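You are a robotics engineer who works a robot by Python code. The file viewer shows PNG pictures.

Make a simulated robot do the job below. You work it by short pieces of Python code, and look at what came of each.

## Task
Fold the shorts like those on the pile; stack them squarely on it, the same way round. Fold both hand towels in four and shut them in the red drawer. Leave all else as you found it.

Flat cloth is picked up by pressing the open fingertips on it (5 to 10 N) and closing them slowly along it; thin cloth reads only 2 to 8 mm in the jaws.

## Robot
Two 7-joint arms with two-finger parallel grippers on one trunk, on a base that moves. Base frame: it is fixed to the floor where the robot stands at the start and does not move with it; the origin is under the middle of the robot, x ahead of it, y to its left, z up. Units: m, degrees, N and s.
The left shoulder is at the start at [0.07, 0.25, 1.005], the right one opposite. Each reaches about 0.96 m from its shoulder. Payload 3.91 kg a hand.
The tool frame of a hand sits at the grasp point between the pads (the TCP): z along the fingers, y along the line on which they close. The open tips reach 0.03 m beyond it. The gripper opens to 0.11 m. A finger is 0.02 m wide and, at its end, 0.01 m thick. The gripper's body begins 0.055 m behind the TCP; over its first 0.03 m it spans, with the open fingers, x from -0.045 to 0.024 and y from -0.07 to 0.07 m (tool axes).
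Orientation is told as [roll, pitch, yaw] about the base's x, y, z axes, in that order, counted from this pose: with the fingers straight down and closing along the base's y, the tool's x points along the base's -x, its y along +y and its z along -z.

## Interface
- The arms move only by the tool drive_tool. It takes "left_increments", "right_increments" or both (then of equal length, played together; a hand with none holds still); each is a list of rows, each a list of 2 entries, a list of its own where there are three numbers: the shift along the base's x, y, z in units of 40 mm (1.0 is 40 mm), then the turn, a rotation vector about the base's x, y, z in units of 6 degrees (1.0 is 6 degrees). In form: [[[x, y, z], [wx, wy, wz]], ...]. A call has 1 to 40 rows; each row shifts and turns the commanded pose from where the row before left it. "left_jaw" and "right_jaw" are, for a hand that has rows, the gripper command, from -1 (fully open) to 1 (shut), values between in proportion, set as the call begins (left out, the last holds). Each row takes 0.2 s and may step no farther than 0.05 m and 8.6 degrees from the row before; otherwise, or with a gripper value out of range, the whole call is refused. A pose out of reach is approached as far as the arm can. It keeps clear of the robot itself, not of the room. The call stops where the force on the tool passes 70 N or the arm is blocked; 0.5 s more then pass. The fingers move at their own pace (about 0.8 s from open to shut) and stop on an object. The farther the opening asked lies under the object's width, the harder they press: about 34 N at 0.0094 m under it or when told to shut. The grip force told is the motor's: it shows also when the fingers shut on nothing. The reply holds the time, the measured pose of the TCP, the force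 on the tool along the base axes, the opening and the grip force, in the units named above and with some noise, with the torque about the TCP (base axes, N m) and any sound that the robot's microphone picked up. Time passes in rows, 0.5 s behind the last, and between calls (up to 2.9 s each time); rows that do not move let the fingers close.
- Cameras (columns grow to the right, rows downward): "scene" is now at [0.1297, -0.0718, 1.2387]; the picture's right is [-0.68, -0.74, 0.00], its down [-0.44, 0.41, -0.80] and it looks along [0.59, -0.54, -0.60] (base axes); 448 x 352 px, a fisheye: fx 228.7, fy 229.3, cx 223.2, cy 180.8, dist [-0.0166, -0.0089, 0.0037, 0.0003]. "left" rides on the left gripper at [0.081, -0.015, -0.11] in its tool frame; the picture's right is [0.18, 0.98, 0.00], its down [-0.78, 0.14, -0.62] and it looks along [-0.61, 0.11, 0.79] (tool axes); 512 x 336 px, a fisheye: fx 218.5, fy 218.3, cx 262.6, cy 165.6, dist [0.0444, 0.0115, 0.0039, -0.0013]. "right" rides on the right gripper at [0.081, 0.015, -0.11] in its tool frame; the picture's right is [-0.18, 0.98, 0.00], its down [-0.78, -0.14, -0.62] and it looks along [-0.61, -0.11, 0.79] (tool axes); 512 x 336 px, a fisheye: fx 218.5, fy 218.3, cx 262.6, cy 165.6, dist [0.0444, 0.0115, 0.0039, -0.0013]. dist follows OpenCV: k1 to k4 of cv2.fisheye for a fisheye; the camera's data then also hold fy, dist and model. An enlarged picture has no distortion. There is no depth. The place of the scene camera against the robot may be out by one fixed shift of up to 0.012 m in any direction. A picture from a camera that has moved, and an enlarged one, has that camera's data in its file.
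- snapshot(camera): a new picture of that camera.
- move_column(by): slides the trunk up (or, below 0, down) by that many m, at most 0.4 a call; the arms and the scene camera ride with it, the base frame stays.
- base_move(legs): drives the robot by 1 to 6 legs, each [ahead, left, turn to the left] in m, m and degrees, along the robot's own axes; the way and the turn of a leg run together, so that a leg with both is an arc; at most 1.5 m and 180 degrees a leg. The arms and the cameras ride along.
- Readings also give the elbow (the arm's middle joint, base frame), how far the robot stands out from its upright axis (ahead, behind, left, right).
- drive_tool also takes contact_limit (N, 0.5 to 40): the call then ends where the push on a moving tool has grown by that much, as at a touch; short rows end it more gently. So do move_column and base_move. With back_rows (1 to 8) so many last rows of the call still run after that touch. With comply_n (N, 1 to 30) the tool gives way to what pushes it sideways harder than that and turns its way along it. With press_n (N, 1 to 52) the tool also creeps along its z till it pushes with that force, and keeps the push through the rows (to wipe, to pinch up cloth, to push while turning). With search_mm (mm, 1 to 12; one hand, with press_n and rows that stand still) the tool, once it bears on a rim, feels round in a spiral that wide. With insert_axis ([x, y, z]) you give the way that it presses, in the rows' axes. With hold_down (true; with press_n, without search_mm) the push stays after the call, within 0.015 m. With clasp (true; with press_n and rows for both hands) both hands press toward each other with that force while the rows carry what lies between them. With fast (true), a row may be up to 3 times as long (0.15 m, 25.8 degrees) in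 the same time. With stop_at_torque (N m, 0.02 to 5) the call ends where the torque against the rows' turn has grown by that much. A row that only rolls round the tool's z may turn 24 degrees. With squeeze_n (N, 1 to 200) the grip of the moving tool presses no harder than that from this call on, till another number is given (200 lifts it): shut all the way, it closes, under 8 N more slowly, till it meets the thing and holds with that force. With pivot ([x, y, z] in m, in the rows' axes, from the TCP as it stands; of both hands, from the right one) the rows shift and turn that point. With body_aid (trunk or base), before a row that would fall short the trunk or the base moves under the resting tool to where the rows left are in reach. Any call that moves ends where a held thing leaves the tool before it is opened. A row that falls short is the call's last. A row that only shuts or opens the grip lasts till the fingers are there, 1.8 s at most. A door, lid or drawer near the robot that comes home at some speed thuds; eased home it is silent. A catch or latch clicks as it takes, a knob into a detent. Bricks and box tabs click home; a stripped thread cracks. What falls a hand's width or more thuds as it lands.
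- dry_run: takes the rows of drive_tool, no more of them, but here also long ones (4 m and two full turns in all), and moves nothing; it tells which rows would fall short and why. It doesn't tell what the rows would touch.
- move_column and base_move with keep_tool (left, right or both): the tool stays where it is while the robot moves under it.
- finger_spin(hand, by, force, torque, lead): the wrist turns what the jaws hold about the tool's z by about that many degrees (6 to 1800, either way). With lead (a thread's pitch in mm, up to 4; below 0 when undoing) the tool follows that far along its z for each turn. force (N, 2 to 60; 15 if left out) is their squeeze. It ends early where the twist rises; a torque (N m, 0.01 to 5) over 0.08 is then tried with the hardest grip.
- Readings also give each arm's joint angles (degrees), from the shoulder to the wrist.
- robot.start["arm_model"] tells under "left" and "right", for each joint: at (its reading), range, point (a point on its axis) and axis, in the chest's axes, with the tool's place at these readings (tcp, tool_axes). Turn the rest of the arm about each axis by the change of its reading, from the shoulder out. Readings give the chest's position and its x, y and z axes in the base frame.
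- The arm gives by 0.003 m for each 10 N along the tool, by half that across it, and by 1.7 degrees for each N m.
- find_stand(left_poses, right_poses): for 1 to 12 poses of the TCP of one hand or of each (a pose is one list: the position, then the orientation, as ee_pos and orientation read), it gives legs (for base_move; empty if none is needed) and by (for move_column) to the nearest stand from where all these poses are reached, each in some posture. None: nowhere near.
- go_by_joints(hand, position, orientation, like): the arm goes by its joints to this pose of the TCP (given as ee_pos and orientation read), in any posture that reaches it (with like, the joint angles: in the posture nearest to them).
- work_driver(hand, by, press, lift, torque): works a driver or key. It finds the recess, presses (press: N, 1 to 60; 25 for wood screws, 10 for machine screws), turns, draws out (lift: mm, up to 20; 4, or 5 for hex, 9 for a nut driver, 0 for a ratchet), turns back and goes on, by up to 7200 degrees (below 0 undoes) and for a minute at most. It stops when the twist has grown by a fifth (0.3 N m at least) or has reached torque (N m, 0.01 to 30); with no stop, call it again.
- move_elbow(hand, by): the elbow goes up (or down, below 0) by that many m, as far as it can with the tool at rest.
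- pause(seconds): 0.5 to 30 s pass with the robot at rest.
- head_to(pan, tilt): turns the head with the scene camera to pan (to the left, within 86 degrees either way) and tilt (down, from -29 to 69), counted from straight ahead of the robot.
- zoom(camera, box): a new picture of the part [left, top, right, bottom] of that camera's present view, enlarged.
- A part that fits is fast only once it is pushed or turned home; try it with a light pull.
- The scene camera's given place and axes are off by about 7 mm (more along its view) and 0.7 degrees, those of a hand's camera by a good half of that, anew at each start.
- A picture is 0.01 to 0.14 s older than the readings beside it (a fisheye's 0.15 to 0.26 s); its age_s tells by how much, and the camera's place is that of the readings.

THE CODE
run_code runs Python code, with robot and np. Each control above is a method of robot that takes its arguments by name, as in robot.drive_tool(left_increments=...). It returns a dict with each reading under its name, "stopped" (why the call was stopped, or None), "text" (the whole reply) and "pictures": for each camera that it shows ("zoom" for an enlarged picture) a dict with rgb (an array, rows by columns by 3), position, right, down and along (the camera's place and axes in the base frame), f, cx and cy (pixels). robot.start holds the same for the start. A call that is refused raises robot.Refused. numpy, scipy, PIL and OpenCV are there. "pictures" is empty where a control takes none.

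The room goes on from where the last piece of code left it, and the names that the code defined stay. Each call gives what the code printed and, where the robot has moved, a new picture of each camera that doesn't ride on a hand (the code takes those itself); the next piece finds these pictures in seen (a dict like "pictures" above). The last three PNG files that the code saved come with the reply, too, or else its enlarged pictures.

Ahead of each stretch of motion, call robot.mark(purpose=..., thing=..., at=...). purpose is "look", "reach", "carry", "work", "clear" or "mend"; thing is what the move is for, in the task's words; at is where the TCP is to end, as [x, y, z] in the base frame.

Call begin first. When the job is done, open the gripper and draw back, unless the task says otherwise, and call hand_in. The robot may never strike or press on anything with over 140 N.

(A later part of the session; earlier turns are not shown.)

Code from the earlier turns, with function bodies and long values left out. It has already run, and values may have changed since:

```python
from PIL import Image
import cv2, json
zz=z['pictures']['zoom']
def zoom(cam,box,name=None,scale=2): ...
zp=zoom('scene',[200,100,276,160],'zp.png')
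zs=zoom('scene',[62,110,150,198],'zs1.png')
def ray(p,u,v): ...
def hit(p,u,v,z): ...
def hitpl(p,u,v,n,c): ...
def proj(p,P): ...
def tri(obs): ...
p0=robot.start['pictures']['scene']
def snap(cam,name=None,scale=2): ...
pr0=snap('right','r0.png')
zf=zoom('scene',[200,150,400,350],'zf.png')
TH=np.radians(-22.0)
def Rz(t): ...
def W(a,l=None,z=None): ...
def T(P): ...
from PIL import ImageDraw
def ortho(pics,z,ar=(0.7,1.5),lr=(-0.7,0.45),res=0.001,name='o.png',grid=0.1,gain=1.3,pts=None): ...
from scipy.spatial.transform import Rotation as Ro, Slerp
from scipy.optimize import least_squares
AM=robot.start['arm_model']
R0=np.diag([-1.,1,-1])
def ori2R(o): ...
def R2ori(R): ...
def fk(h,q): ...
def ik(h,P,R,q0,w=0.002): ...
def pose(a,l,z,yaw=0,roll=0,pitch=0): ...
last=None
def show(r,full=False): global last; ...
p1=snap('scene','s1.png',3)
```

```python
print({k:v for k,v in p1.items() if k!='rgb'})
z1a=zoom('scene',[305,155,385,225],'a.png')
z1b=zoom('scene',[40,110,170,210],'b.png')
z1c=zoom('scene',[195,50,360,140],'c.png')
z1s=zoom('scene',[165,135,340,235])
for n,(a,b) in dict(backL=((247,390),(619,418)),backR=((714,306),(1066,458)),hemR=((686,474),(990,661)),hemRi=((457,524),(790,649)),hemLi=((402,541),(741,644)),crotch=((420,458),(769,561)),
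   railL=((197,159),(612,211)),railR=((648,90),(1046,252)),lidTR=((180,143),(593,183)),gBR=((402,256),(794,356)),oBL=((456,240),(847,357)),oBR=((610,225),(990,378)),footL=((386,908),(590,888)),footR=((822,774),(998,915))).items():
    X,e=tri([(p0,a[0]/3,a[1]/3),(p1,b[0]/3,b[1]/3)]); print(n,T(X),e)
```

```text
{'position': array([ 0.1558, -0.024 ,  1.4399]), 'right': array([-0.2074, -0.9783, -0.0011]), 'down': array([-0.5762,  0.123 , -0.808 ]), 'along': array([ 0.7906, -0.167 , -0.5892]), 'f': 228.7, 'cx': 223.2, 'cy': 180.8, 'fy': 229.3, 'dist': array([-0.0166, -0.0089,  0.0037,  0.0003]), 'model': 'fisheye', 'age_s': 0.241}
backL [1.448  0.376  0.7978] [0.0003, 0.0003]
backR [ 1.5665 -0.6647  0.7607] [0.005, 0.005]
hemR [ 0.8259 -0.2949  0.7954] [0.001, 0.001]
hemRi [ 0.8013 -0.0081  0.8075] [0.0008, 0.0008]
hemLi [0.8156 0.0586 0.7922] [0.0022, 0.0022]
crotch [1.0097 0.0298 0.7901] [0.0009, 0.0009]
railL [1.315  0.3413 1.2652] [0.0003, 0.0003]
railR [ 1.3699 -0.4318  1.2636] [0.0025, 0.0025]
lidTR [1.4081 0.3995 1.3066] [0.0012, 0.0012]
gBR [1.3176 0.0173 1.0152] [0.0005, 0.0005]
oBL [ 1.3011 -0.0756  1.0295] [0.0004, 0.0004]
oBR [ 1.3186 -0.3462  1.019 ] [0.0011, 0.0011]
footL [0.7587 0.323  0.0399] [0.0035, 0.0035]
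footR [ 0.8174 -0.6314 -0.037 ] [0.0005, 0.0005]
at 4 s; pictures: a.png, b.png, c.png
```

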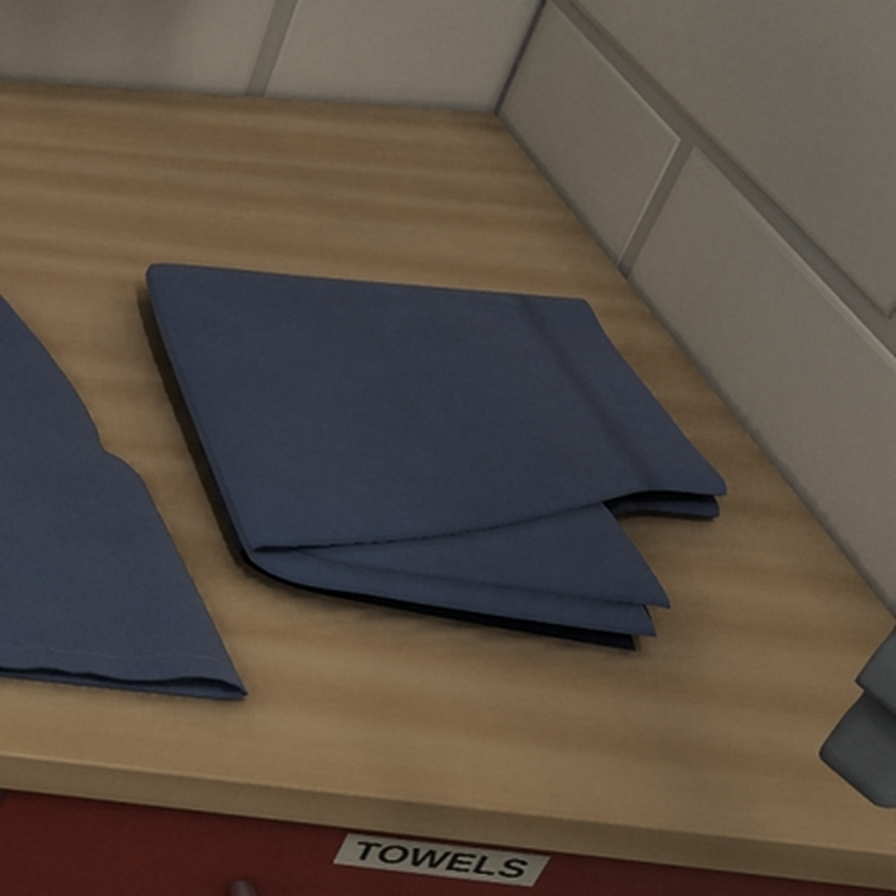

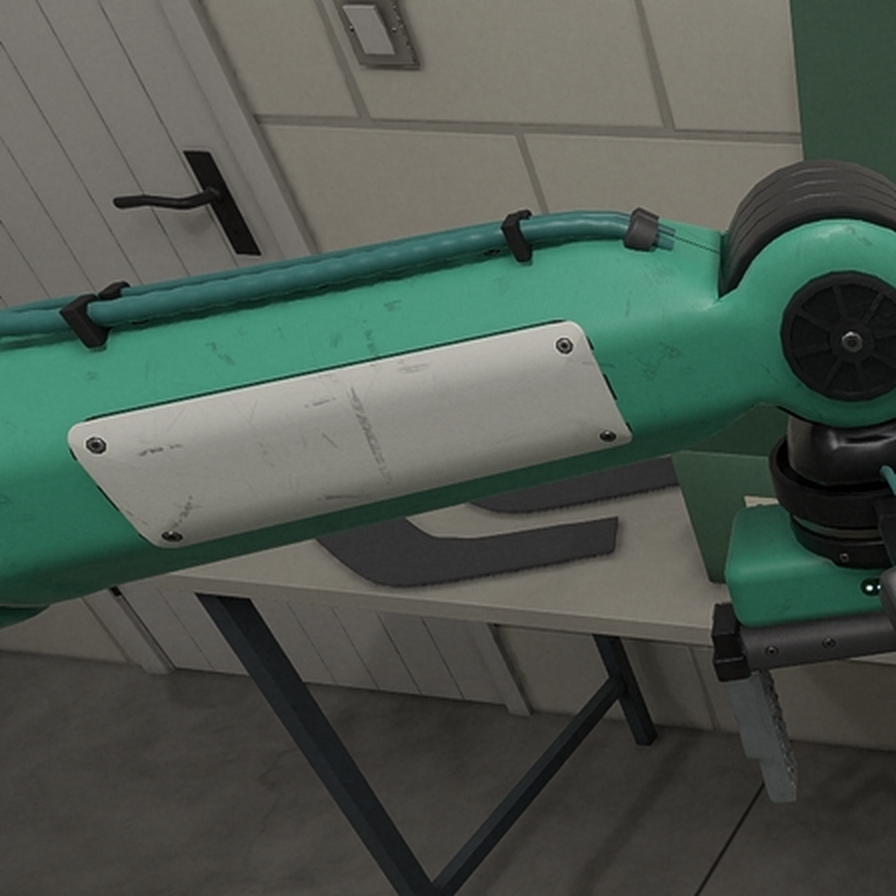

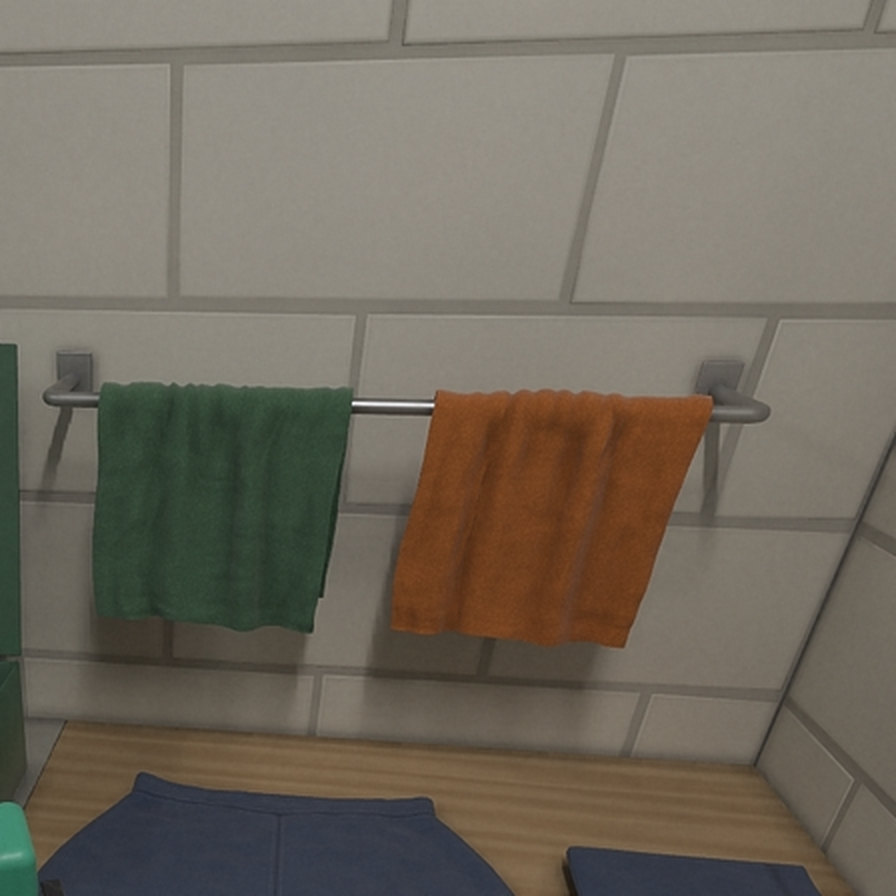

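```python
ortho([p1,z1s,z1a],0.797,name='o.png',ar=(0.7,1.5),lr=(-0.7,0.45))
for n,(a,b) in dict(farL=((72,337),(150,266)),farR=((603,264),(585,299)),waistN=((812,418),(725,492)),waistN2=((812,452),(719,514)),hem1=((792,545),(669,607)),hem2=((787,582),(656,635)),shadow=((772,613),(637,648)),nearL=((296,616),(254,549)),hemR=((340,791),(246,693))).items():
    X,e=tri([(zp,a[0]/2,a[1]/2),(z1a,b[0]/2,b[1]/2)]); print(n,T(X),e)
for u,v in ((590,888),(998,915)): print(T(hit(p1,u/3,v/3,0)))
```

```text
farL [ 1.1817 -0.3121  0.8185] [0.0004, 0.0004]
farR [ 1.2041 -0.5821  0.8094] [0.0004, 0.0004]
waistN [ 1.0186 -0.5884  0.8053] [0.0002, 0.0002]
waistN2 [ 1.0192 -0.5917  0.7893] [0.0003, 0.0003]
hem1 [ 0.9137 -0.5186  0.8062] [0.0001, 0.0001]
hem2 [ 0.8991 -0.5094  0.799 ] [0.0002, 0.0002]
shadow [ 0.9069 -0.5099  0.7822] [0.0004, 0.0004]
nearL [ 0.9181 -0.3172  0.8104] [0.0007, 0.0007]
hemR [ 0.8303 -0.2995  0.7903] [0.0006, 0.0006]
[0.7788 0.329  0.    ]
[ 0.8009 -0.6142  0.    ]
at 4 s; pictures: o.png
```

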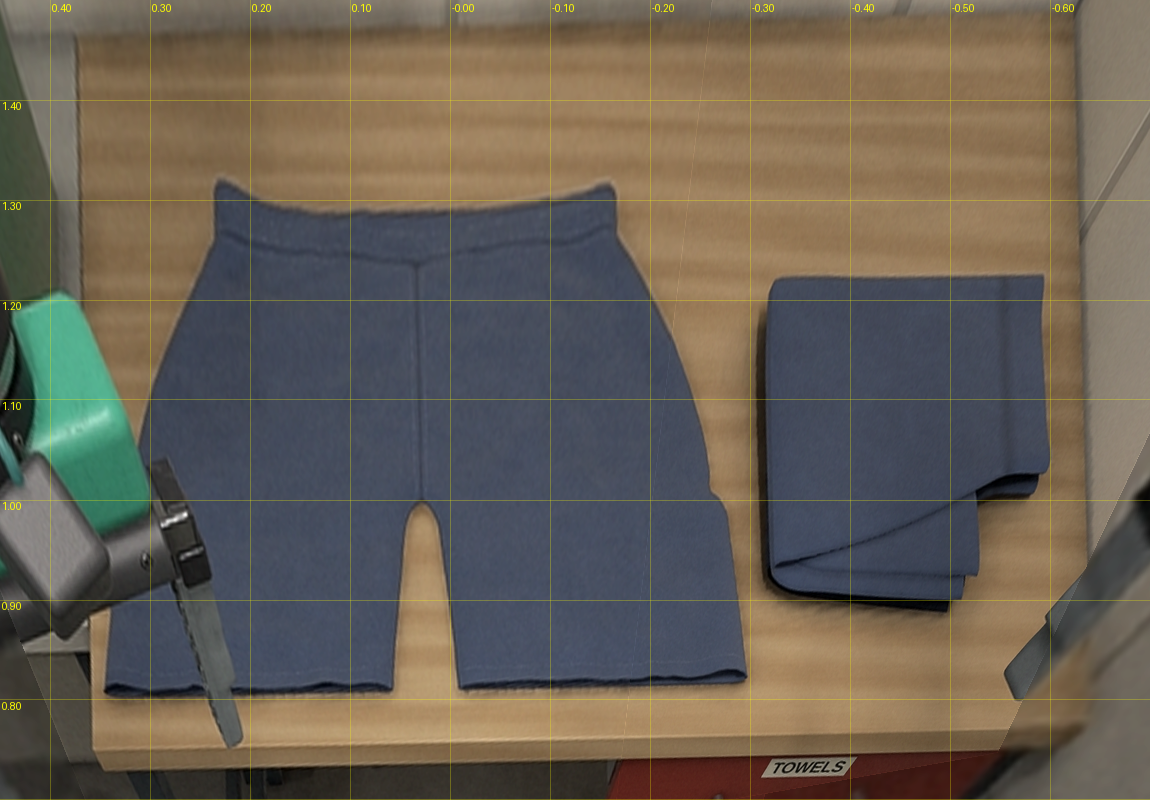

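```python
old=dict(hemL=(0.805,0.346),hemR=(0.82,-0.296),wL=(1.32,0.235),wR=(1.315,-0.165),crotch=(1.0,0.03),legL=(0.779,0.329),legR=(0.80,-0.614),FL=(0.75,0.358),BR=(1.485,-0.625),pfl=(1.19,-0.312),pfr=(1.204,-0.582))
wo={k:W(v[0],v[1],0.797) for k,v in old.items()}
TH=np.radians(-20.9); THd=-20.9
for k,v in wo.items(): print(k,T(v))
def show(r,full=False):
    global last
    last=r
    print('t',r['time'],'stopped',r['stopped'])
    for h in ('left','right'):
        Rt=Rz(TH).T@ori2R(r[h+'_orientation'])
        print(h,'T',T(r[h+'_ee_pos']),'oriT',R2ori(Rt).round(1),'F',T(r[h+'_ft_force']).round(1),'w',r[h+'_width'],'g',r[h+'_finger_force'],'elb',T(r[h+'_elbow']).round(3),'q',r[h+'_joint angles'])
    b=r['robot x, y, heading']; print('base',T([b[0],b[1],0])[:2],round(b[2]-THd,1),'chest z',r['chest position'][2],'out',r['stands out'])
    ex=[l for l in r['text'].split('\n') if not any(l.startswith(k) for k in ('time','left_','right_','trunk travel','robot x','stands out','chest','head pan'))]
    if ex: print(ex)
    return r
def RT(yaw=0,roll=0,pitch=0):
    # table-frame tool rotation: yaw first, then roll about a, then pitch about l
    return Ro.from_euler('zxy',[yaw,roll,pitch],degrees=True).as_matrix()@R0
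def chk(h,stand,cz,P,R,q0):
    Rs=Rz(np.radians(stand[2])); c=np.array([stand[0],stand[1],cz])+Rs@np.array([0.006,-0.003,0])
    q,e=ik(h,Rs.T@(np.array(P)-c),Rs.T@R,np.array(q0,float))
    pts=fk(h,q)[2]@Rs.T+c
    return q,e,pts
qL=[60,40,-60,60,60,-70,20]; qR=[60,40,-60,90,60,-70,20]
for st,P,R in [((0.47,0.2,-25),(1.28,0.2,0.82),RT()),((0.47,0.0,-25),(1.28,-0.17,0.84),RT()),((0.47,0.0,-25),(1.28,-0.17,0.84),RT(0,0,-20)),((0.52,0.0,-25),(1.28,-0.17,0.84),RT(0,0,-10))]:
    q,e,pts=chk('left',st,1.2,P,R,qL); print(q.round(0),round(e,4),pts[3],pts[5])
for st,P,R in [((0.47,0.2,-25),(0.83,0.31,0.82),RT()),((0.47,0.0,-25),(0.83,-0.29,0.84),RT(0,30,0))]:
    q,e,pts=chk('right',st,1.2,P,R,qR); print(q.round(0),round(e,4),pts[3],pts[5])
```

```text
hemL [0.8115 0.3305 0.797 ]
hemR [ 0.8142 -0.3117  0.797 ]
wL [1.3243 0.2096 0.797 ]
wR [ 1.3116 -0.1902  0.797 ]
crotch [1.0004 0.0108 0.797 ]
legL [0.7852 0.314  0.797 ]
legR [ 0.7881 -0.6292  0.797 ]
FL [0.7567 0.3435 0.797 ]
BR [ 1.4727 -0.6534  0.797 ]
pfl [ 1.1838 -0.3348  0.797 ]
pfr [ 1.1926 -0.605   0.797 ]
[ 61.  33. -61.  58.  63. -87.  44.] 0.0 [1.0044 0.446  1.039 ] [1.28   0.2001 1.01  ]
[ 70.   8. -62.  30.  59. -85.  43.] 0.0 [1.0005 0.0693 1.0748] [ 1.28   -0.1699  1.03  ]
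[ 64.  17. -65.  54.  43. -78.  60.] 0.0 [1.0023 0.1328 1.038 ] [ 1.215  -0.1699  1.0186]
[ 63.  18. -64.  60.  51. -86.  61.] 0.0 [1.0514 0.1448 1.0321] [ 1.247  -0.1699  1.0271]
[  44.  -18.  -87.   89.   45. -104.   75.] 0.0 [ 0.7257 -0.0369  0.9316] [0.83 0.31 1.01]
[ 45.  43. -65. 112.  83. -76.  34.] 0.0 [ 0.5205 -0.5883  0.9923] [ 0.83   -0.385   1.0045]
at 4 s; pictures: none, as the robot has not moved
```

```python
def cur(h,r=None):
    r=r or last
    return T(r[h+'_ee_pos']), Rz(TH).T@ori2R(r[h+'_orientation'])
def base(r=None):
    r=r or last; b=r['robot x, y, heading']; t=T([b[0],b[1],0]); return np.array([t[0],t[1],b[2]-THd])
from scipy.interpolate import PchipInterpolator, CubicSpline
def plan(paths,step=0.035,rstep=7.0,starts=None,ease=True,n=None):
    """paths: hand -> list of (P,R), same length; smooth through the waypoints; returns hand -> list of (P,R) incl. start"""
    K=len(next(iter(paths.values()))); full={}
    for h,w in paths.items():
        s=starts[h] if starts else cur(h)
        full[h]=[s]+[(np.array(p,float),R) for p,R in w]
    d=np.zeros(K)
    for h,w in full.items():
        for i in range(K):
            d[i]=max(d[i],np.linalg.norm(w[i+1][0]-w[i][0])/step,np.degrees(Ro.from_matrix(w[i+1][1]@w[i][1].T).magnitude())/rstep,1e-3)
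    t=np.r_[0,np.cumsum(d)]
    N=n or max(1,int(np.ceil(t[-1]*(1.15 if ease else 1))))
    while True:
        u=np.linspace(0,1,N+1)
        if ease and N>3:
            v=np.minimum(1,np.minimum(np.arange(N)+1,N-np.arange(N))/2.5); u=np.r_[0,np.cumsum(v)]/v.sum()
        tt=np.clip(u*t[-1],0,t[-1]); out={}; ok=True
        for h,w in full.items():
            P=PchipInterpolator(t,np.array([x[0] for x in w]))(tt)
            Rr=Slerp(t,Ro.from_matrix([x[1] for x in w]))(tt)
            out[h]=list(zip(P,Rr.as_matrix()))
            if np.linalg.norm(np.diff(P,axis=0),axis=1).max()>0.0485 or np.degrees((Rr[1:]*Rr[:-1].inv()).magnitude()).max()>8.4: ok=False
        if ok: return out
        N+=1
def torows(seq):
    rows=[]
    for (p,R),(p2,R2) in zip(seq[:-1],seq[1:]):
        rows.append([(W(p2-p)/0.04).tolist(),(W(Ro.from_matrix(R2@R.T).as_rotvec(degrees=True))/6).tolist()])
    return rows
def dry(paths,stand=None,**kw):
    if stand is not None:
        b=base(); Rd=Rz(np.radians(b[2]-stand[2]))
        paths={h:[(Rd@(np.array(p)-[stand[0],stand[1],0])+[b[0],b[1],0],Rd@R) for p,R in w] for h,w in paths.items()}
    pl=plan(paths,**kw); n=len(next(iter(pl.values())))-1
    if n>40:
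        idx=np.unique(np.linspace(0,n,41).round().astype(int)); pl={h:[s[i] for i in idx] for h,s in pl.items()}
    r=robot.dry_run(**{h+'_increments':torows(s) for h,s in pl.items()})
    print('dry',n,'rows:',r['text']); return r
def go(paths,jaw=None,hold=0,step=0.035,rstep=7.0,ease=True,n=None,quiet=False,**kw):
    global last
    pl=plan(paths,step=step,rstep=rstep,ease=ease,n=n)
    rows={h:torows(s)+[[[0,0,0],[0,0,0]]]*hold for h,s in pl.items()}
    N=len(next(iter(rows.values()))); k=int(np.ceil(N/40)); m=int(np.ceil(N/k))
    for i in range(0,N,m):
        a={h+'_increments':x[i:i+m] for h,x in rows.items()}
        if jaw and i==0: a.update({h+'_jaw':v for h,v in jaw.items()})
        r=robot.drive_tool(**a,**kw); last=r
        if r['stopped']: break
    if not quiet: show(r)
    return r
def jw(w): return float(np.clip(1-2*w/0.11,-1,1))
def mark(purpose,thing,P): robot.mark(purpose=purpose,thing=thing,at=[float(x) for x in W(np.array(P,float))])
for st in [(0.47,0.18,-25),(0.45,0.22,-20),(0.47,0.18,-15)]:
    print(st)
    dry({'left':[((1.1,0.25,1.05),RT()),((1.29,0.2,0.9),RT()),((1.29,0.2,0.82),RT()),((1.29,0.1,0.98),RT())],'right':[((0.78,0.0,1.05),RT()),((0.83,0.31,0.9),RT()),((0.83,0.31,0.82),RT()),((0.83,0.16,1.07),RT())]},stand=st)
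for st in [(0.47,-0.02,-25),(0.5,-0.02,-25),(0.5,-0.02,-15)]:
    print(st)
    dry({'left':[((1.1,0.1,1.05),RT()),((1.29,-0.09,0.98),RT()),((1.29,-0.18,0.84),RT(0,20,0))],'right':[((0.78,-0.1,1.05),RT()),((0.83,-0.05,1.07),RT()),((0.83,-0.3,0.84),RT(0,30,0))]},stand=st)
print(RT(0,30,0)[:,2])
```

```text
(0.47, 0.18, -25)
dry 52 rows: right hand would fall short: row 27, 28, 29, 30, 31, 32 (row 27: the arm would meet the robot's body; short by 0.01 m and 0.0 degrees; another posture of the arm reaches the last pose; with body_aid the robot looks for a place from which the rows are in reach)
(0.45, 0.22, -20)
dry 50 rows: every row is in reach
(0.47, 0.18, -15)
dry 50 rows: every row is in reach
(0.47, -0.02, -25)
dry 41 rows: left hand would fall short: row 37, 38, 39 (row 37: joint 4 at its end (1 is at the shoulder); short by 0.014 m and 2.0 degrees; the last pose is in reach with the trunk moved by -0.15 m; with body_aid the robot looks for a place from which the rows are in reach)
right hand would fall short: row 7, 8, 9, 10, 11, 12, 19, 20, 21, 22, 23, 24, 25, 26, 27 (row 7: joint 4 at its end (1 is at the shoulder); short by 0.016 m and 1.0 degrees; another posture of the arm reaches the last pose; with body_aid the robot looks for a place from which the rows are in reach)
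(0.5, -0.02, -25)
dry 41 rows: right hand would fall short: row 7, 8, 9, 10, 11, 12, 13, 14, 15, 16 (row 7: joint 4 at its end (1 is at the shoulder); short by 0.04 m and 1.0 degrees; another posture of the arm reaches the last pose; with body_aid the robot looks for a place from which the rows are in reach)
(0.5, -0.02, -15)
dry 39 rows: left hand would fall short: row 34, 35, 36, 37, 38 (row 34: joint 4 at its end (1 is at the shoulder); short by 0.012 m and 1.0 degrees; no clear posture reaches the last pose from here; it does with the base 0.1 m ahead and 0.0 to the left and the trunk moved by -0.15; with body_aid the robot looks for a place from which the rows are in reach)
right hand would fall short: row 6, 7, 8, 9, 10, 11, 12, 13, 14, 15 (row 6: joint 4 at its end (1 is at the shoulder); short by 0.009 m and 0.0 degrees; another posture of the arm reaches the last pose; with body_aid the robot looks for a place from which the rows are in reach)
[ 0.     0.5   -0.866]
at 4 s; pictures: scene
```

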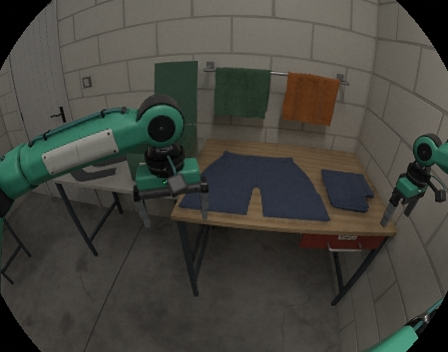

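```python
def leg_to(S,b=None):
    b=base() if b is None else b; th=np.radians(S[2]-b[2]); d=(Rz(np.radians(b[2])).T@np.array([S[0]-b[0],S[1]-b[1],0]))[:2]
    if abs(th)<1e-4: return [float(d[0]),float(d[1]),0.]
    M=np.array([[np.sin(th),-(1-np.cos(th))],[1-np.cos(th),np.sin(th)]])/th
    v=np.linalg.solve(M,d); return [float(v[0]),float(v[1]),float(np.degrees(th))]
def sweep(leg,pts,b=None,n=11):
    b=base() if b is None else b; out=[]
    for s in np.linspace(1e-6,1,n):
        th=np.radians(leg[2])*s+1e-9; M=np.array([[np.sin(th),-(1-np.cos(th))],[1-np.cos(th),np.sin(th)]])/th
        d=M@np.array(leg[:2])*s; c=np.array([b[0],b[1],0])
        out.append([c+Rz(np.radians(b[2]))@np.r_[d,0]+Rz(th)@(np.array(p)-c) for p in pts])
    return np.array(out)
S1=(0.475,0.18,-15); leg=leg_to(S1); print(leg)
sw=sweep(leg,[T(last['right_elbow']),T(last['right_ee_pos'])]); print(sw[:,0,1],sw[:,1,1])
assert sw[:,0,1].min()>=sw[0,0,1]-0.002
mark('reach','the shorts',(0.96,0.05,1.133))
r=show(robot.base_move(legs=[leg]))
r=robot.head_to(pan=0,tilt=48); last=r
p2=snap('scene','s2.png',3)
```

```text
[0.49529554346242866, 0.157147707599365, -35.9]
[-0.5678 -0.5503 -0.5333 -0.5167 -0.5006 -0.4851 -0.4703 -0.4561 -0.4427 -0.4301 -0.4184] [-0.3856 -0.3884 -0.3924 -0.3973 -0.4032 -0.41   -0.4178 -0.4265 -0.4361 -0.4465 -0.4577]
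t 8.0 stopped None
left T [0.9581 0.0376 1.1327] oriT [  0.2   0.2 -15.3] F [0.1 0.  0.2] w 0.11 g 0.1 elb [1.003 0.405 1.279] q [100.8, 19.4, -84.4, 103.1, 102.0, -96.6, 85.1]
right T [ 0.688  -0.4631  1.1012] oriT [  0.    0.1 -15.6] F [ 0.2 -0.  -0.2] w 0.11 g 0.0 elb [ 0.323 -0.42   1.365] q [25.0, 116.3, -29.7, 116.7, 110.5, -77.8, 12.2]
base [0.4737 0.1756] -15.7 chest z 1.2047 out [0.55, 0.29, 0.43, 0.69]
at 9 s; pictures: scene, s2.png
```

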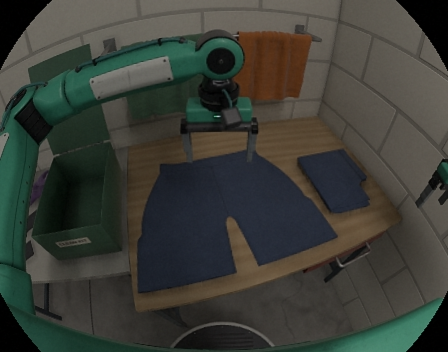

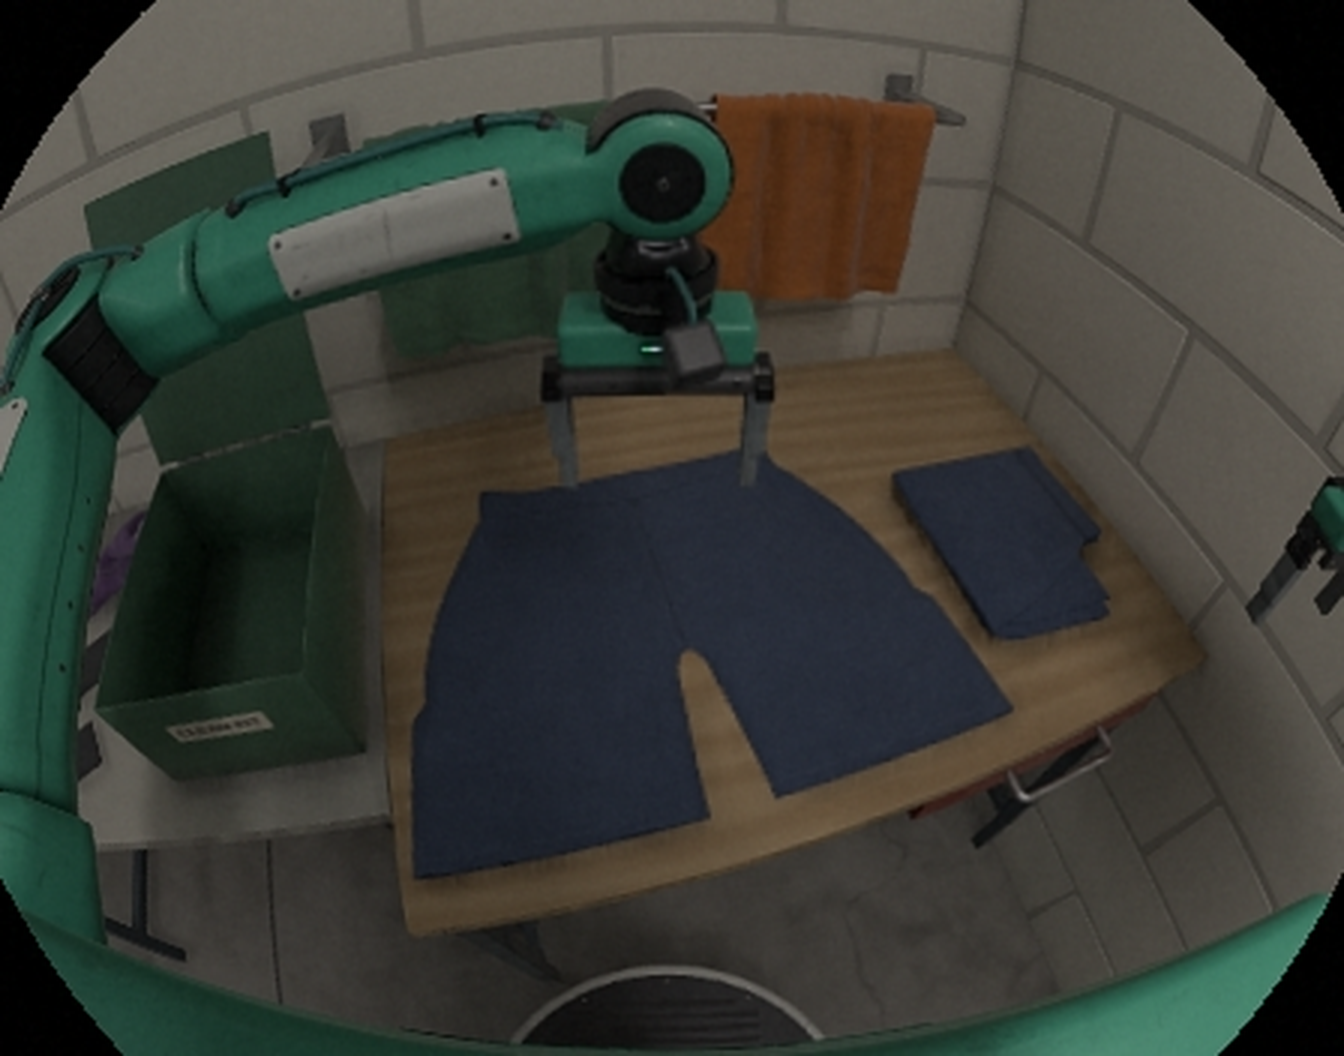

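```python
z2a=zoom('scene',[125,200,245,320]); z2b=zoom('scene',[130,130,250,250]); z2c=zoom('scene',[230,130,380,280]); z2p=zoom('scene',[290,135,380,225],'a.png')
pl2=snap('left','l.png')
for n,(a,b) in dict(backL=((619,418),(385,439)),backR=((1066,458),(955,348)),hemR=((990,661),(1013,709)),hemRi=((790,649),(777,798)),hemLi=((741,644),(710,817)),hemL=((538,620),(415,877)),crotch=((769,561),(690,649)),
   railR=((1046,252),(965,119)),lidTR=((593,183),(268,131)),oBR=((990,378),(896,292)),FL=((514,651),(411,935)),FR=((1191,697),(1205,657)),wL=((677,454),(481,492))).items():
    X,e=tri([(p1,a[0]/3,a[1]/3),(p2,b[0]/3,b[1]/3)]); print(n,T(X),e)
for n,(a,b) in dict(boxFRtop=((142,430),(303,672)),boxBRtop=((199,341),(331,428)),boxFRbot=((180,533),(364,750))).items():
    X,e=tri([(p0,a[0]/3,a[1]/3),(p2,b[0]/3,b[1]/3)]); print(n,T(X),e)
ortho([p2,z2c,z2a,z2b,z2p],0.795,name='o.png',ar=(0.7,1.5),lr=(-0.7,0.45))
```

```text
backL [1.5098 0.3576 0.771 ] [0.004, 0.004]
backR [ 1.4683 -0.6547  0.8013] [0.0016, 0.0016]
hemR [ 0.8085 -0.3063  0.8073] [0.0007, 0.0007]
hemRi [ 0.807  -0.0254  0.8024] [0.0007, 0.0007]
hemLi [0.8079 0.0405 0.8019] [0.0002, 0.0002]
hemL [0.8108 0.3235 0.8013] [0.0013, 0.0013]
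crotch [0.9899 0.0086 0.8069] [0.0034, 0.0034]
railR [ 1.3049 -0.4326  1.2714] [0.0001, 0.0001]
lidTR [1.5336 0.4036 1.2925] [0.0023, 0.0023]
oBR [ 1.2978 -0.3678  1.0246] [0.0003, 0.0003]
FL [0.7566 0.3412 0.79  ] [0.0002, 0.0002]
FR [ 0.7597 -0.6503  0.7975] [0.0009, 0.0009]
wL [1.2991 0.2003 0.8054] [0.001, 0.001]
boxFRtop [0.9572 0.3666 0.9548] [0.0002, 0.0002]
boxBRtop [1.2926 0.363  0.9626] [0.0027, 0.0027]
boxFRbot [0.9595 0.3702 0.7952] [0.0007, 0.0007]
at 9 s; pictures: a.png, l.png, o.png
```

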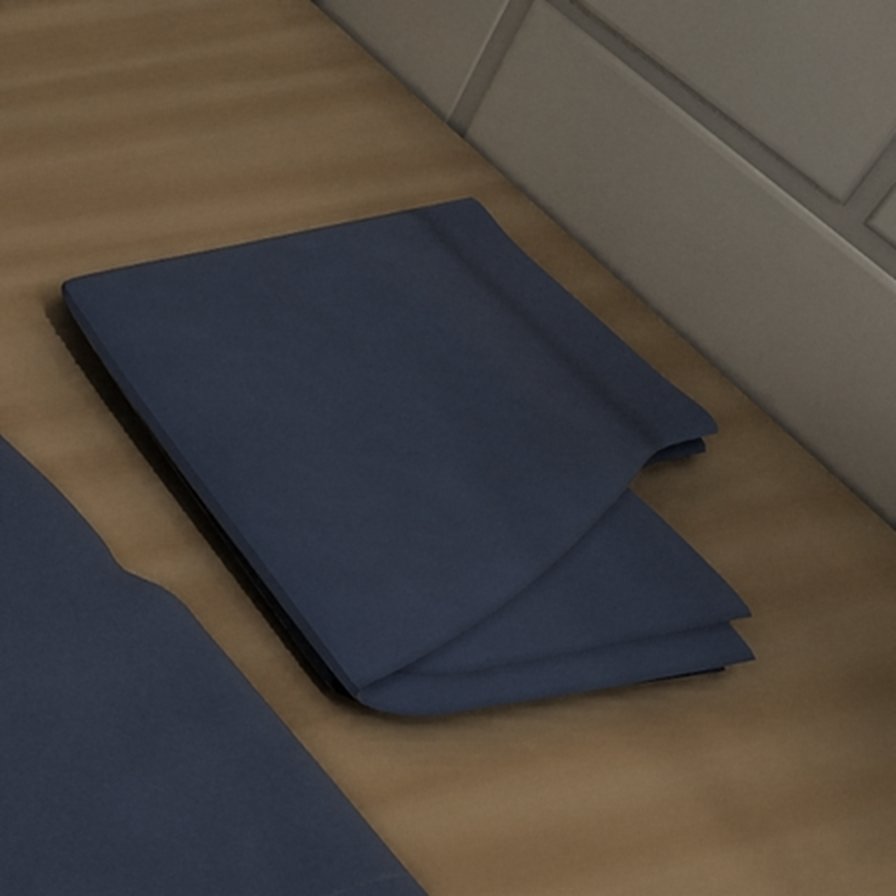

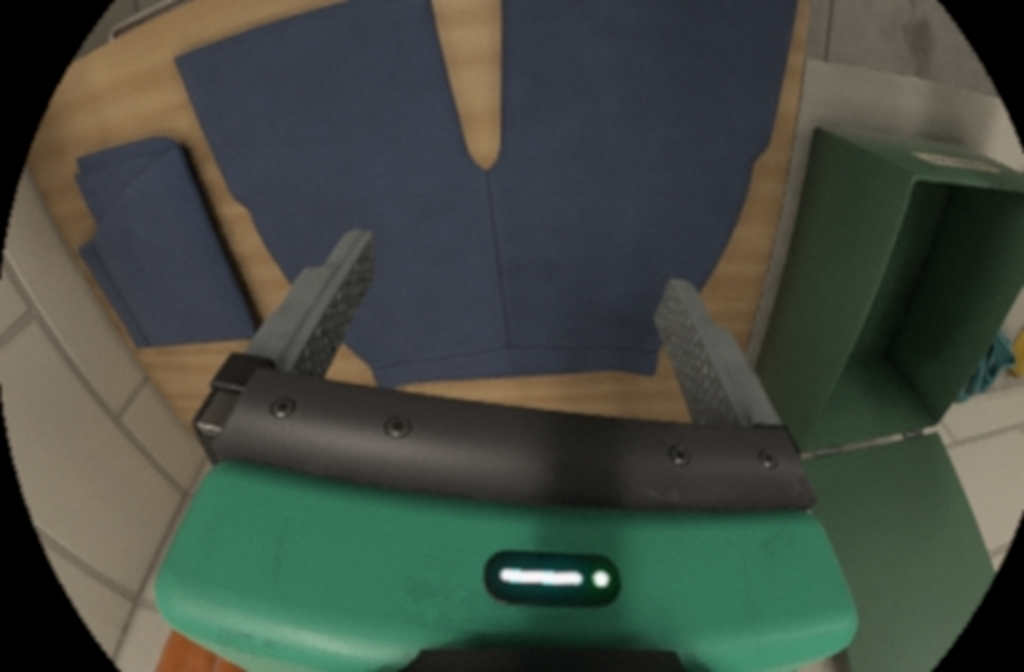

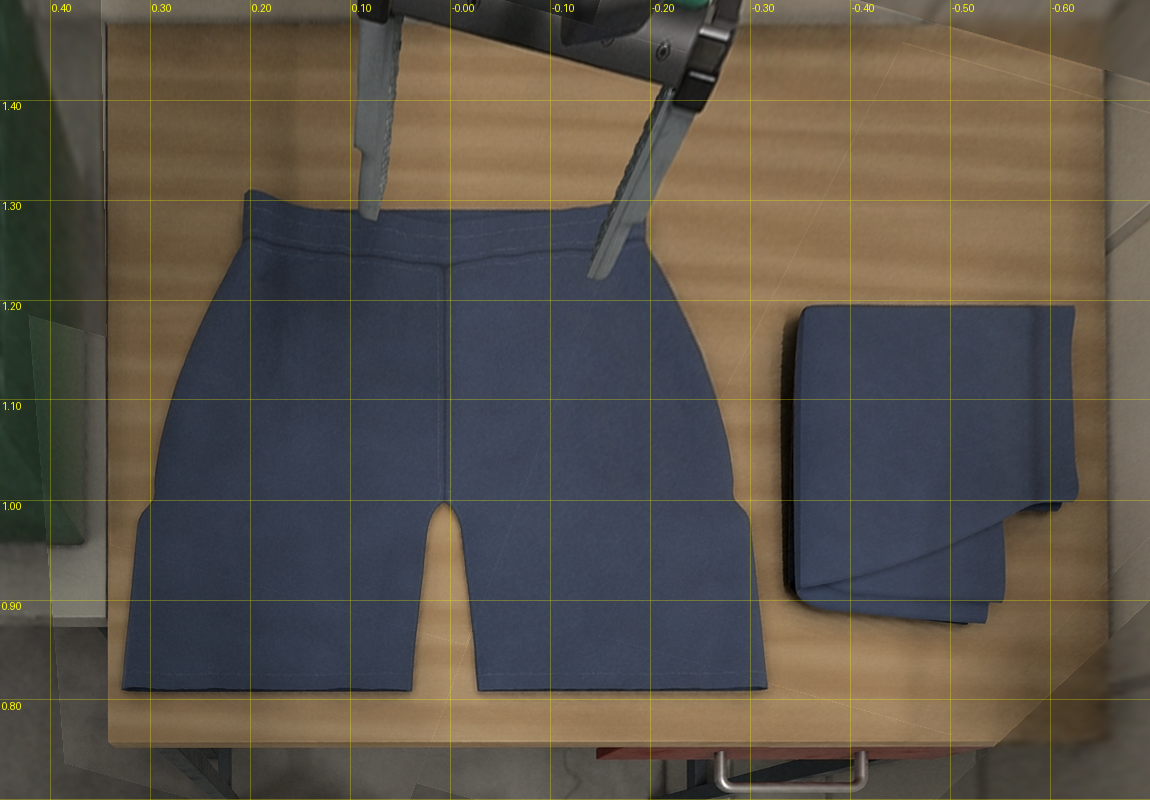

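```python
ZT=0.797
def tip(P,R): return (np.array(P,float)-0.03*R[:,2],R)   # pose from the fingertip point
RL=RT(0,0,-20); RR=RT()
pa={'left':[tip((1.12,0.12,0.98),RT(-8,0,-10)),tip((1.235,0.168,0.87),RL),tip((1.262,0.173,0.825),RL)],
    'right':[tip((0.79,-0.12,0.98),RT(-8)),tip((0.828,0.24,0.87),RR),tip((0.83,0.293,0.825),RR)]}
dry(pa,step=0.045)
```

```text
dry 21 rows: every row is in reach
at 9 s; pictures: scene
```

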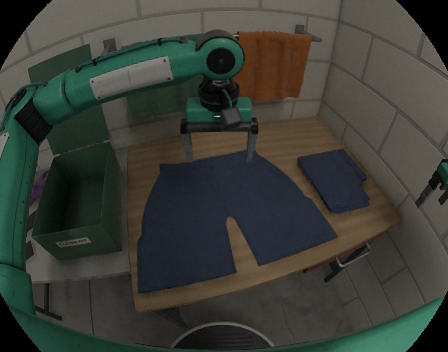

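```python
mark('reach','the shorts',pa['right'][-1][0])
r=go(pa,jaw={'left':jw(0.05),'right':jw(0.05)},step=0.045)
pl3=snap('left','l.png'); pr3=snap('right','r.png'); p3=snap('scene','s.png',3)
```

```text
t 16.7 stopped None
left T [1.2509 0.175  0.8543] oriT [ -0.2 -20.    0.1] F [-0.1  0.2 -0.1] w 0.0495 g 0.0 elb [0.995 0.478 1.139] q [79.8, 30.0, -99.0, 74.7, 65.5, -65.5, 68.5]
right T [0.8289 0.2948 0.8564] oriT [ 0.2  0.  -0.1] F [-0.1  0.1  0. ] w 0.0503 g 0.1 elb [ 0.85  -0.076  1.067] q [69.5, -13.2, -99.5, 97.3, 69.4, -88.0, 97.0]
base [0.4737 0.1756] -15.7 chest z 1.2044 out [0.77, 0.29, 0.51, 0.32]
["left joints allow a turn about the tool's z of: [240.0, -110.0]", "right joints allow a turn about the tool's z of: [90.0, -270.0]"]
at 17 s; pictures: scene, l.png, r.png, s.png
```

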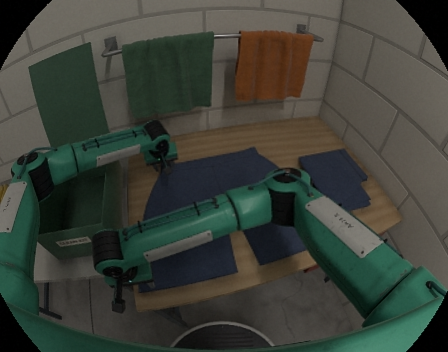

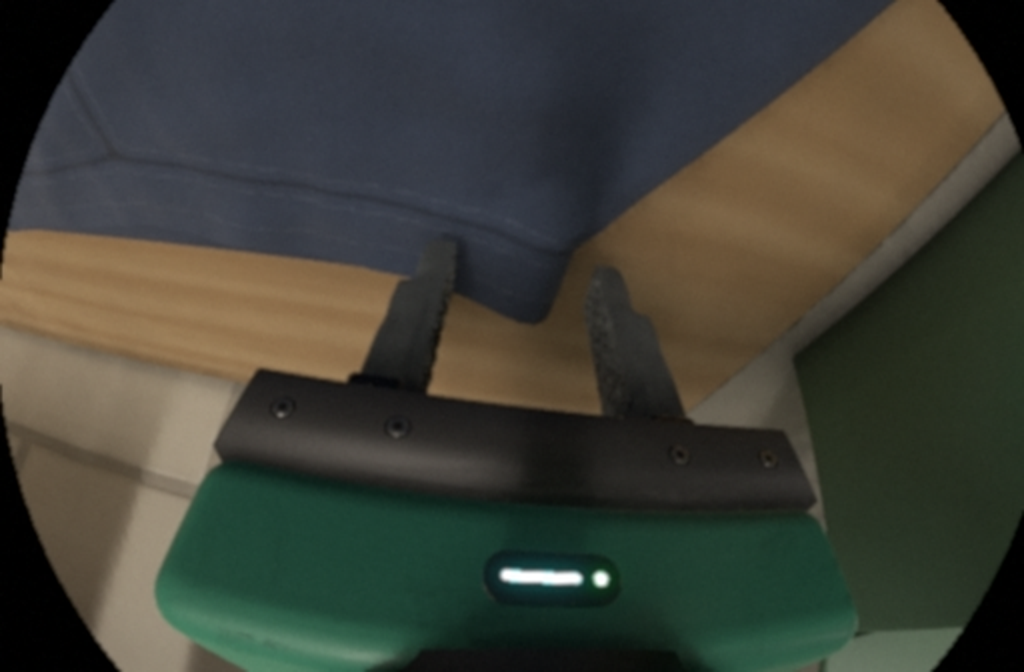

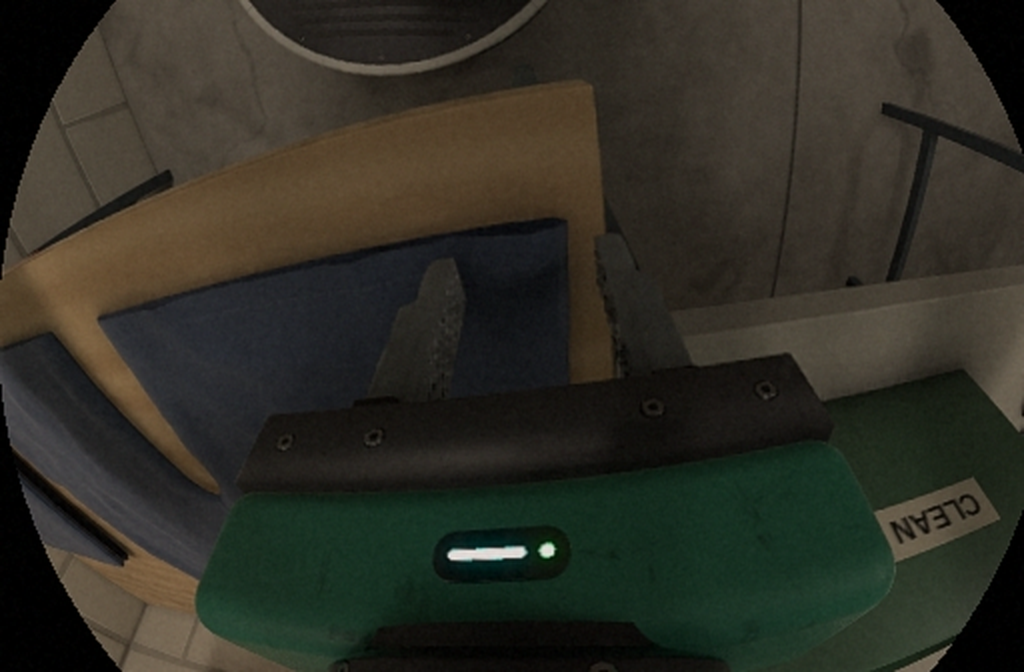

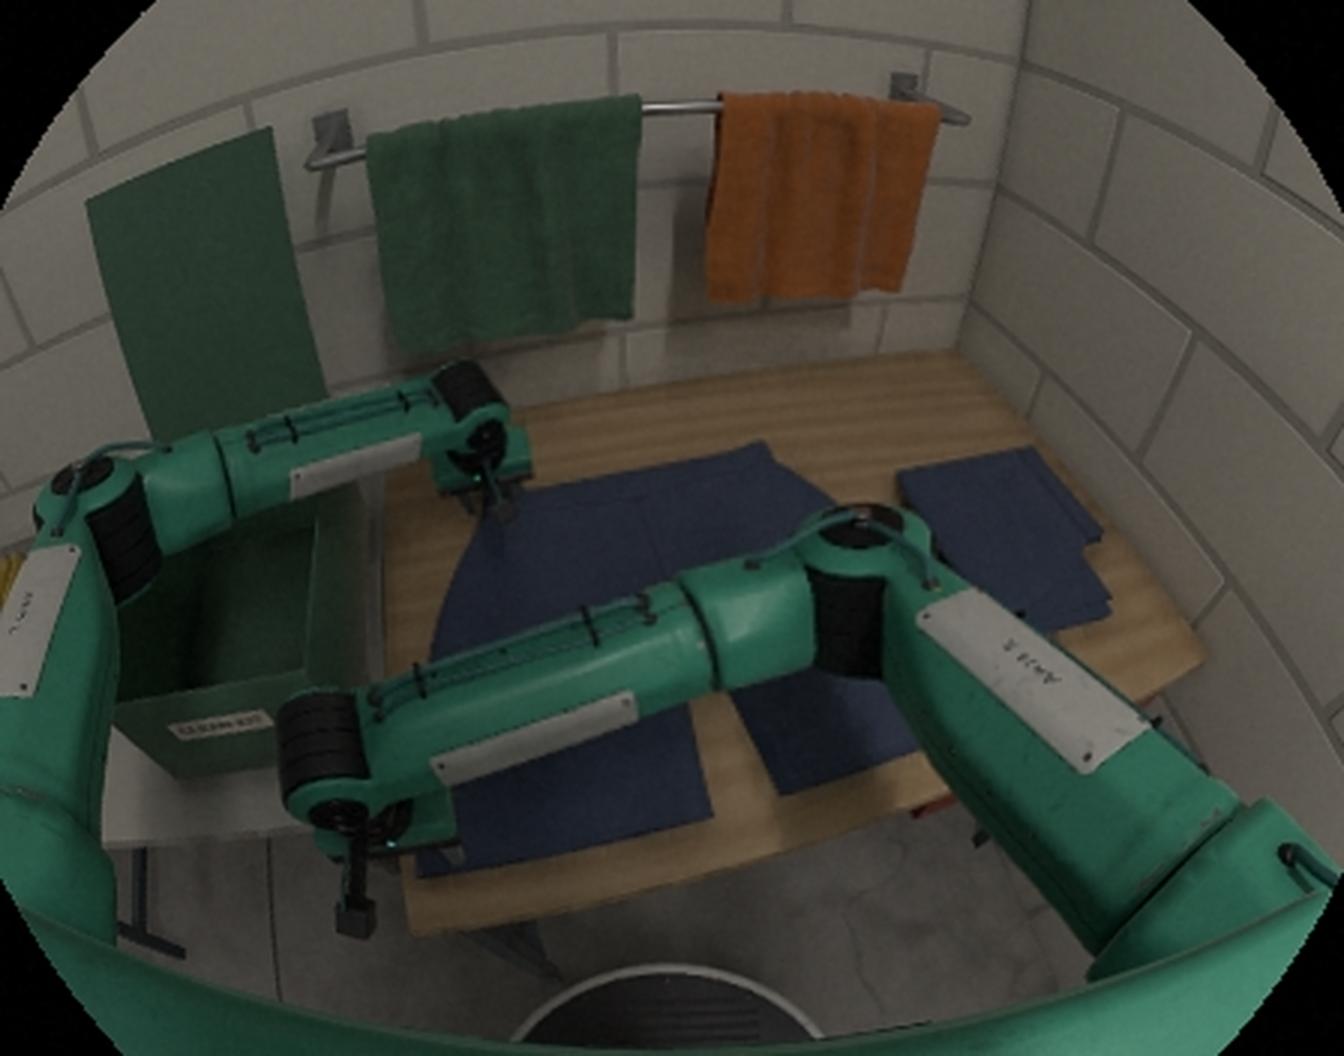

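```python
for z in (0.795,0.803):
    print(z,'L corner',T(hit(pl3,538/2,322/2,z)),'L band low',T(hit(pl3,572/2,252/2,z)),'centre',T(hit(pl3,113/2,157/2,z)))
    print(z,'R corner',T(hit(pr3,567/2,220/2,z)),'R edge',T(hit(pr3,569/2,350/2,z)),'table corner',T(hit(pr3,592/2,84/2,z)),'inner',T(hit(pr3,100/2,318/2,z)))
X,e=tri([(pl3,538/2,322/2),(pl2,656/2,375/2)]);print(T(X),e)
X,e=tri([(pr3,567/2,220/2),(p2,415/3,877/3)]);print(T(X),e)
for h,p in (('left',pl3),('right',pr3)):
    P,R=cur(h); print(h,[2*proj(p,W(P+R@np.array([x,y,0.03]))) for x in (0.01,-0.01) for y in (-0.025,0.025)])
```

```text
0.795 L corner [1.3389 0.193  0.795 ] L band low [1.2783 0.197  0.795 ] centre [ 1.2494 -0.0313  0.795 ]
0.795 R corner [0.8242 0.3136 0.795 ] R edge [0.8961 0.3054 0.795 ] table corner [0.7695 0.3308 0.795 ] inner [0.8176 0.0111 0.795 ]
0.803 L corner [1.327  0.1911 0.803 ] L band low [1.27   0.1948 0.803 ] centre [ 1.2428 -0.0201  0.803 ]
0.803 R corner [0.8206 0.3134 0.803 ] R edge [0.8892 0.3056 0.803 ] table corner [0.7685 0.3298 0.803 ] inner [0.8144 0.0249 0.803 ]
[1.2844 0.1845 0.8319] [0.0004, 0.0004]
[0.7978 0.3113 0.849 ] [0.0024, 0.0024]
left [array([462.7632, 238.8448]), array([597.5139, 260.7173]), array([457.5026, 285.2082]), array([583.9918, 304.3357])]
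right [array([454.1984, 261.0753]), array([590.0401, 239.1544]), array([467.7607, 304.9936]), array([595.192 , 285.8383])]
at 17 s; pictures: none, as the robot has not moved
```

```python
Z=[[0,0,0],[0,0,0]]
def rows_shift(d,n): return [[(W(np.array(d,float))/n/0.04).tolist(),[0,0,0]]]*n
def tipof(h): 
    P,R=cur(h); return P+0.03*R[:,2]
dl=np.array([1.275,0.161,0])-tipof('left'); dl[2]=0
dr=np.array([0.842,0.280,0])-tipof('right'); dr[2]=0
mark('reach','the shorts',(0.842,0.28,0.835))
r=show(robot.drive_tool(left_increments=rows_shift(dl,1)+[Z]*8,right_increments=rows_shift(dr,1)+[Z]*8,press_n=7,insert_axis=[0,0,-1]))
print(tipof('left'),tipof('right'))
pl4=snap('left','l.png'); pr4=snap('right','r.png')
```

```text
t 18.9 stopped None
left T [1.2653 0.1604 0.8371] oriT [ -0.2 -20.1   0.1] F [-0.5  1.8  6.7] w 0.0495 g 0.0 elb [0.997 0.454 1.125] q [77.9, 26.4, -98.2, 68.2, 65.4, -63.9, 66.2]
right T [0.8419 0.2796 0.8355] oriT [ 0.2  0.  -0.2] F [-0.4  0.   2.5] w 0.0503 g 0.1 elb [ 0.847 -0.091  1.058] q [68.4, -10.9, -100.7, 96.1, 68.0, -86.2, 94.3]
base [0.4737 0.1756] -15.7 chest z 1.2044 out [0.79, 0.29, 0.49, 0.32]
["left joints allow a turn about the tool's z of: [240.0, -110.0]", "right joints allow a turn about the tool's z of: [90.0, -270.0]"]
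[1.2756 0.1604 0.8089] [0.8419 0.2798 0.8055]
at 19 s; pictures: scene, l.png, r.png
```

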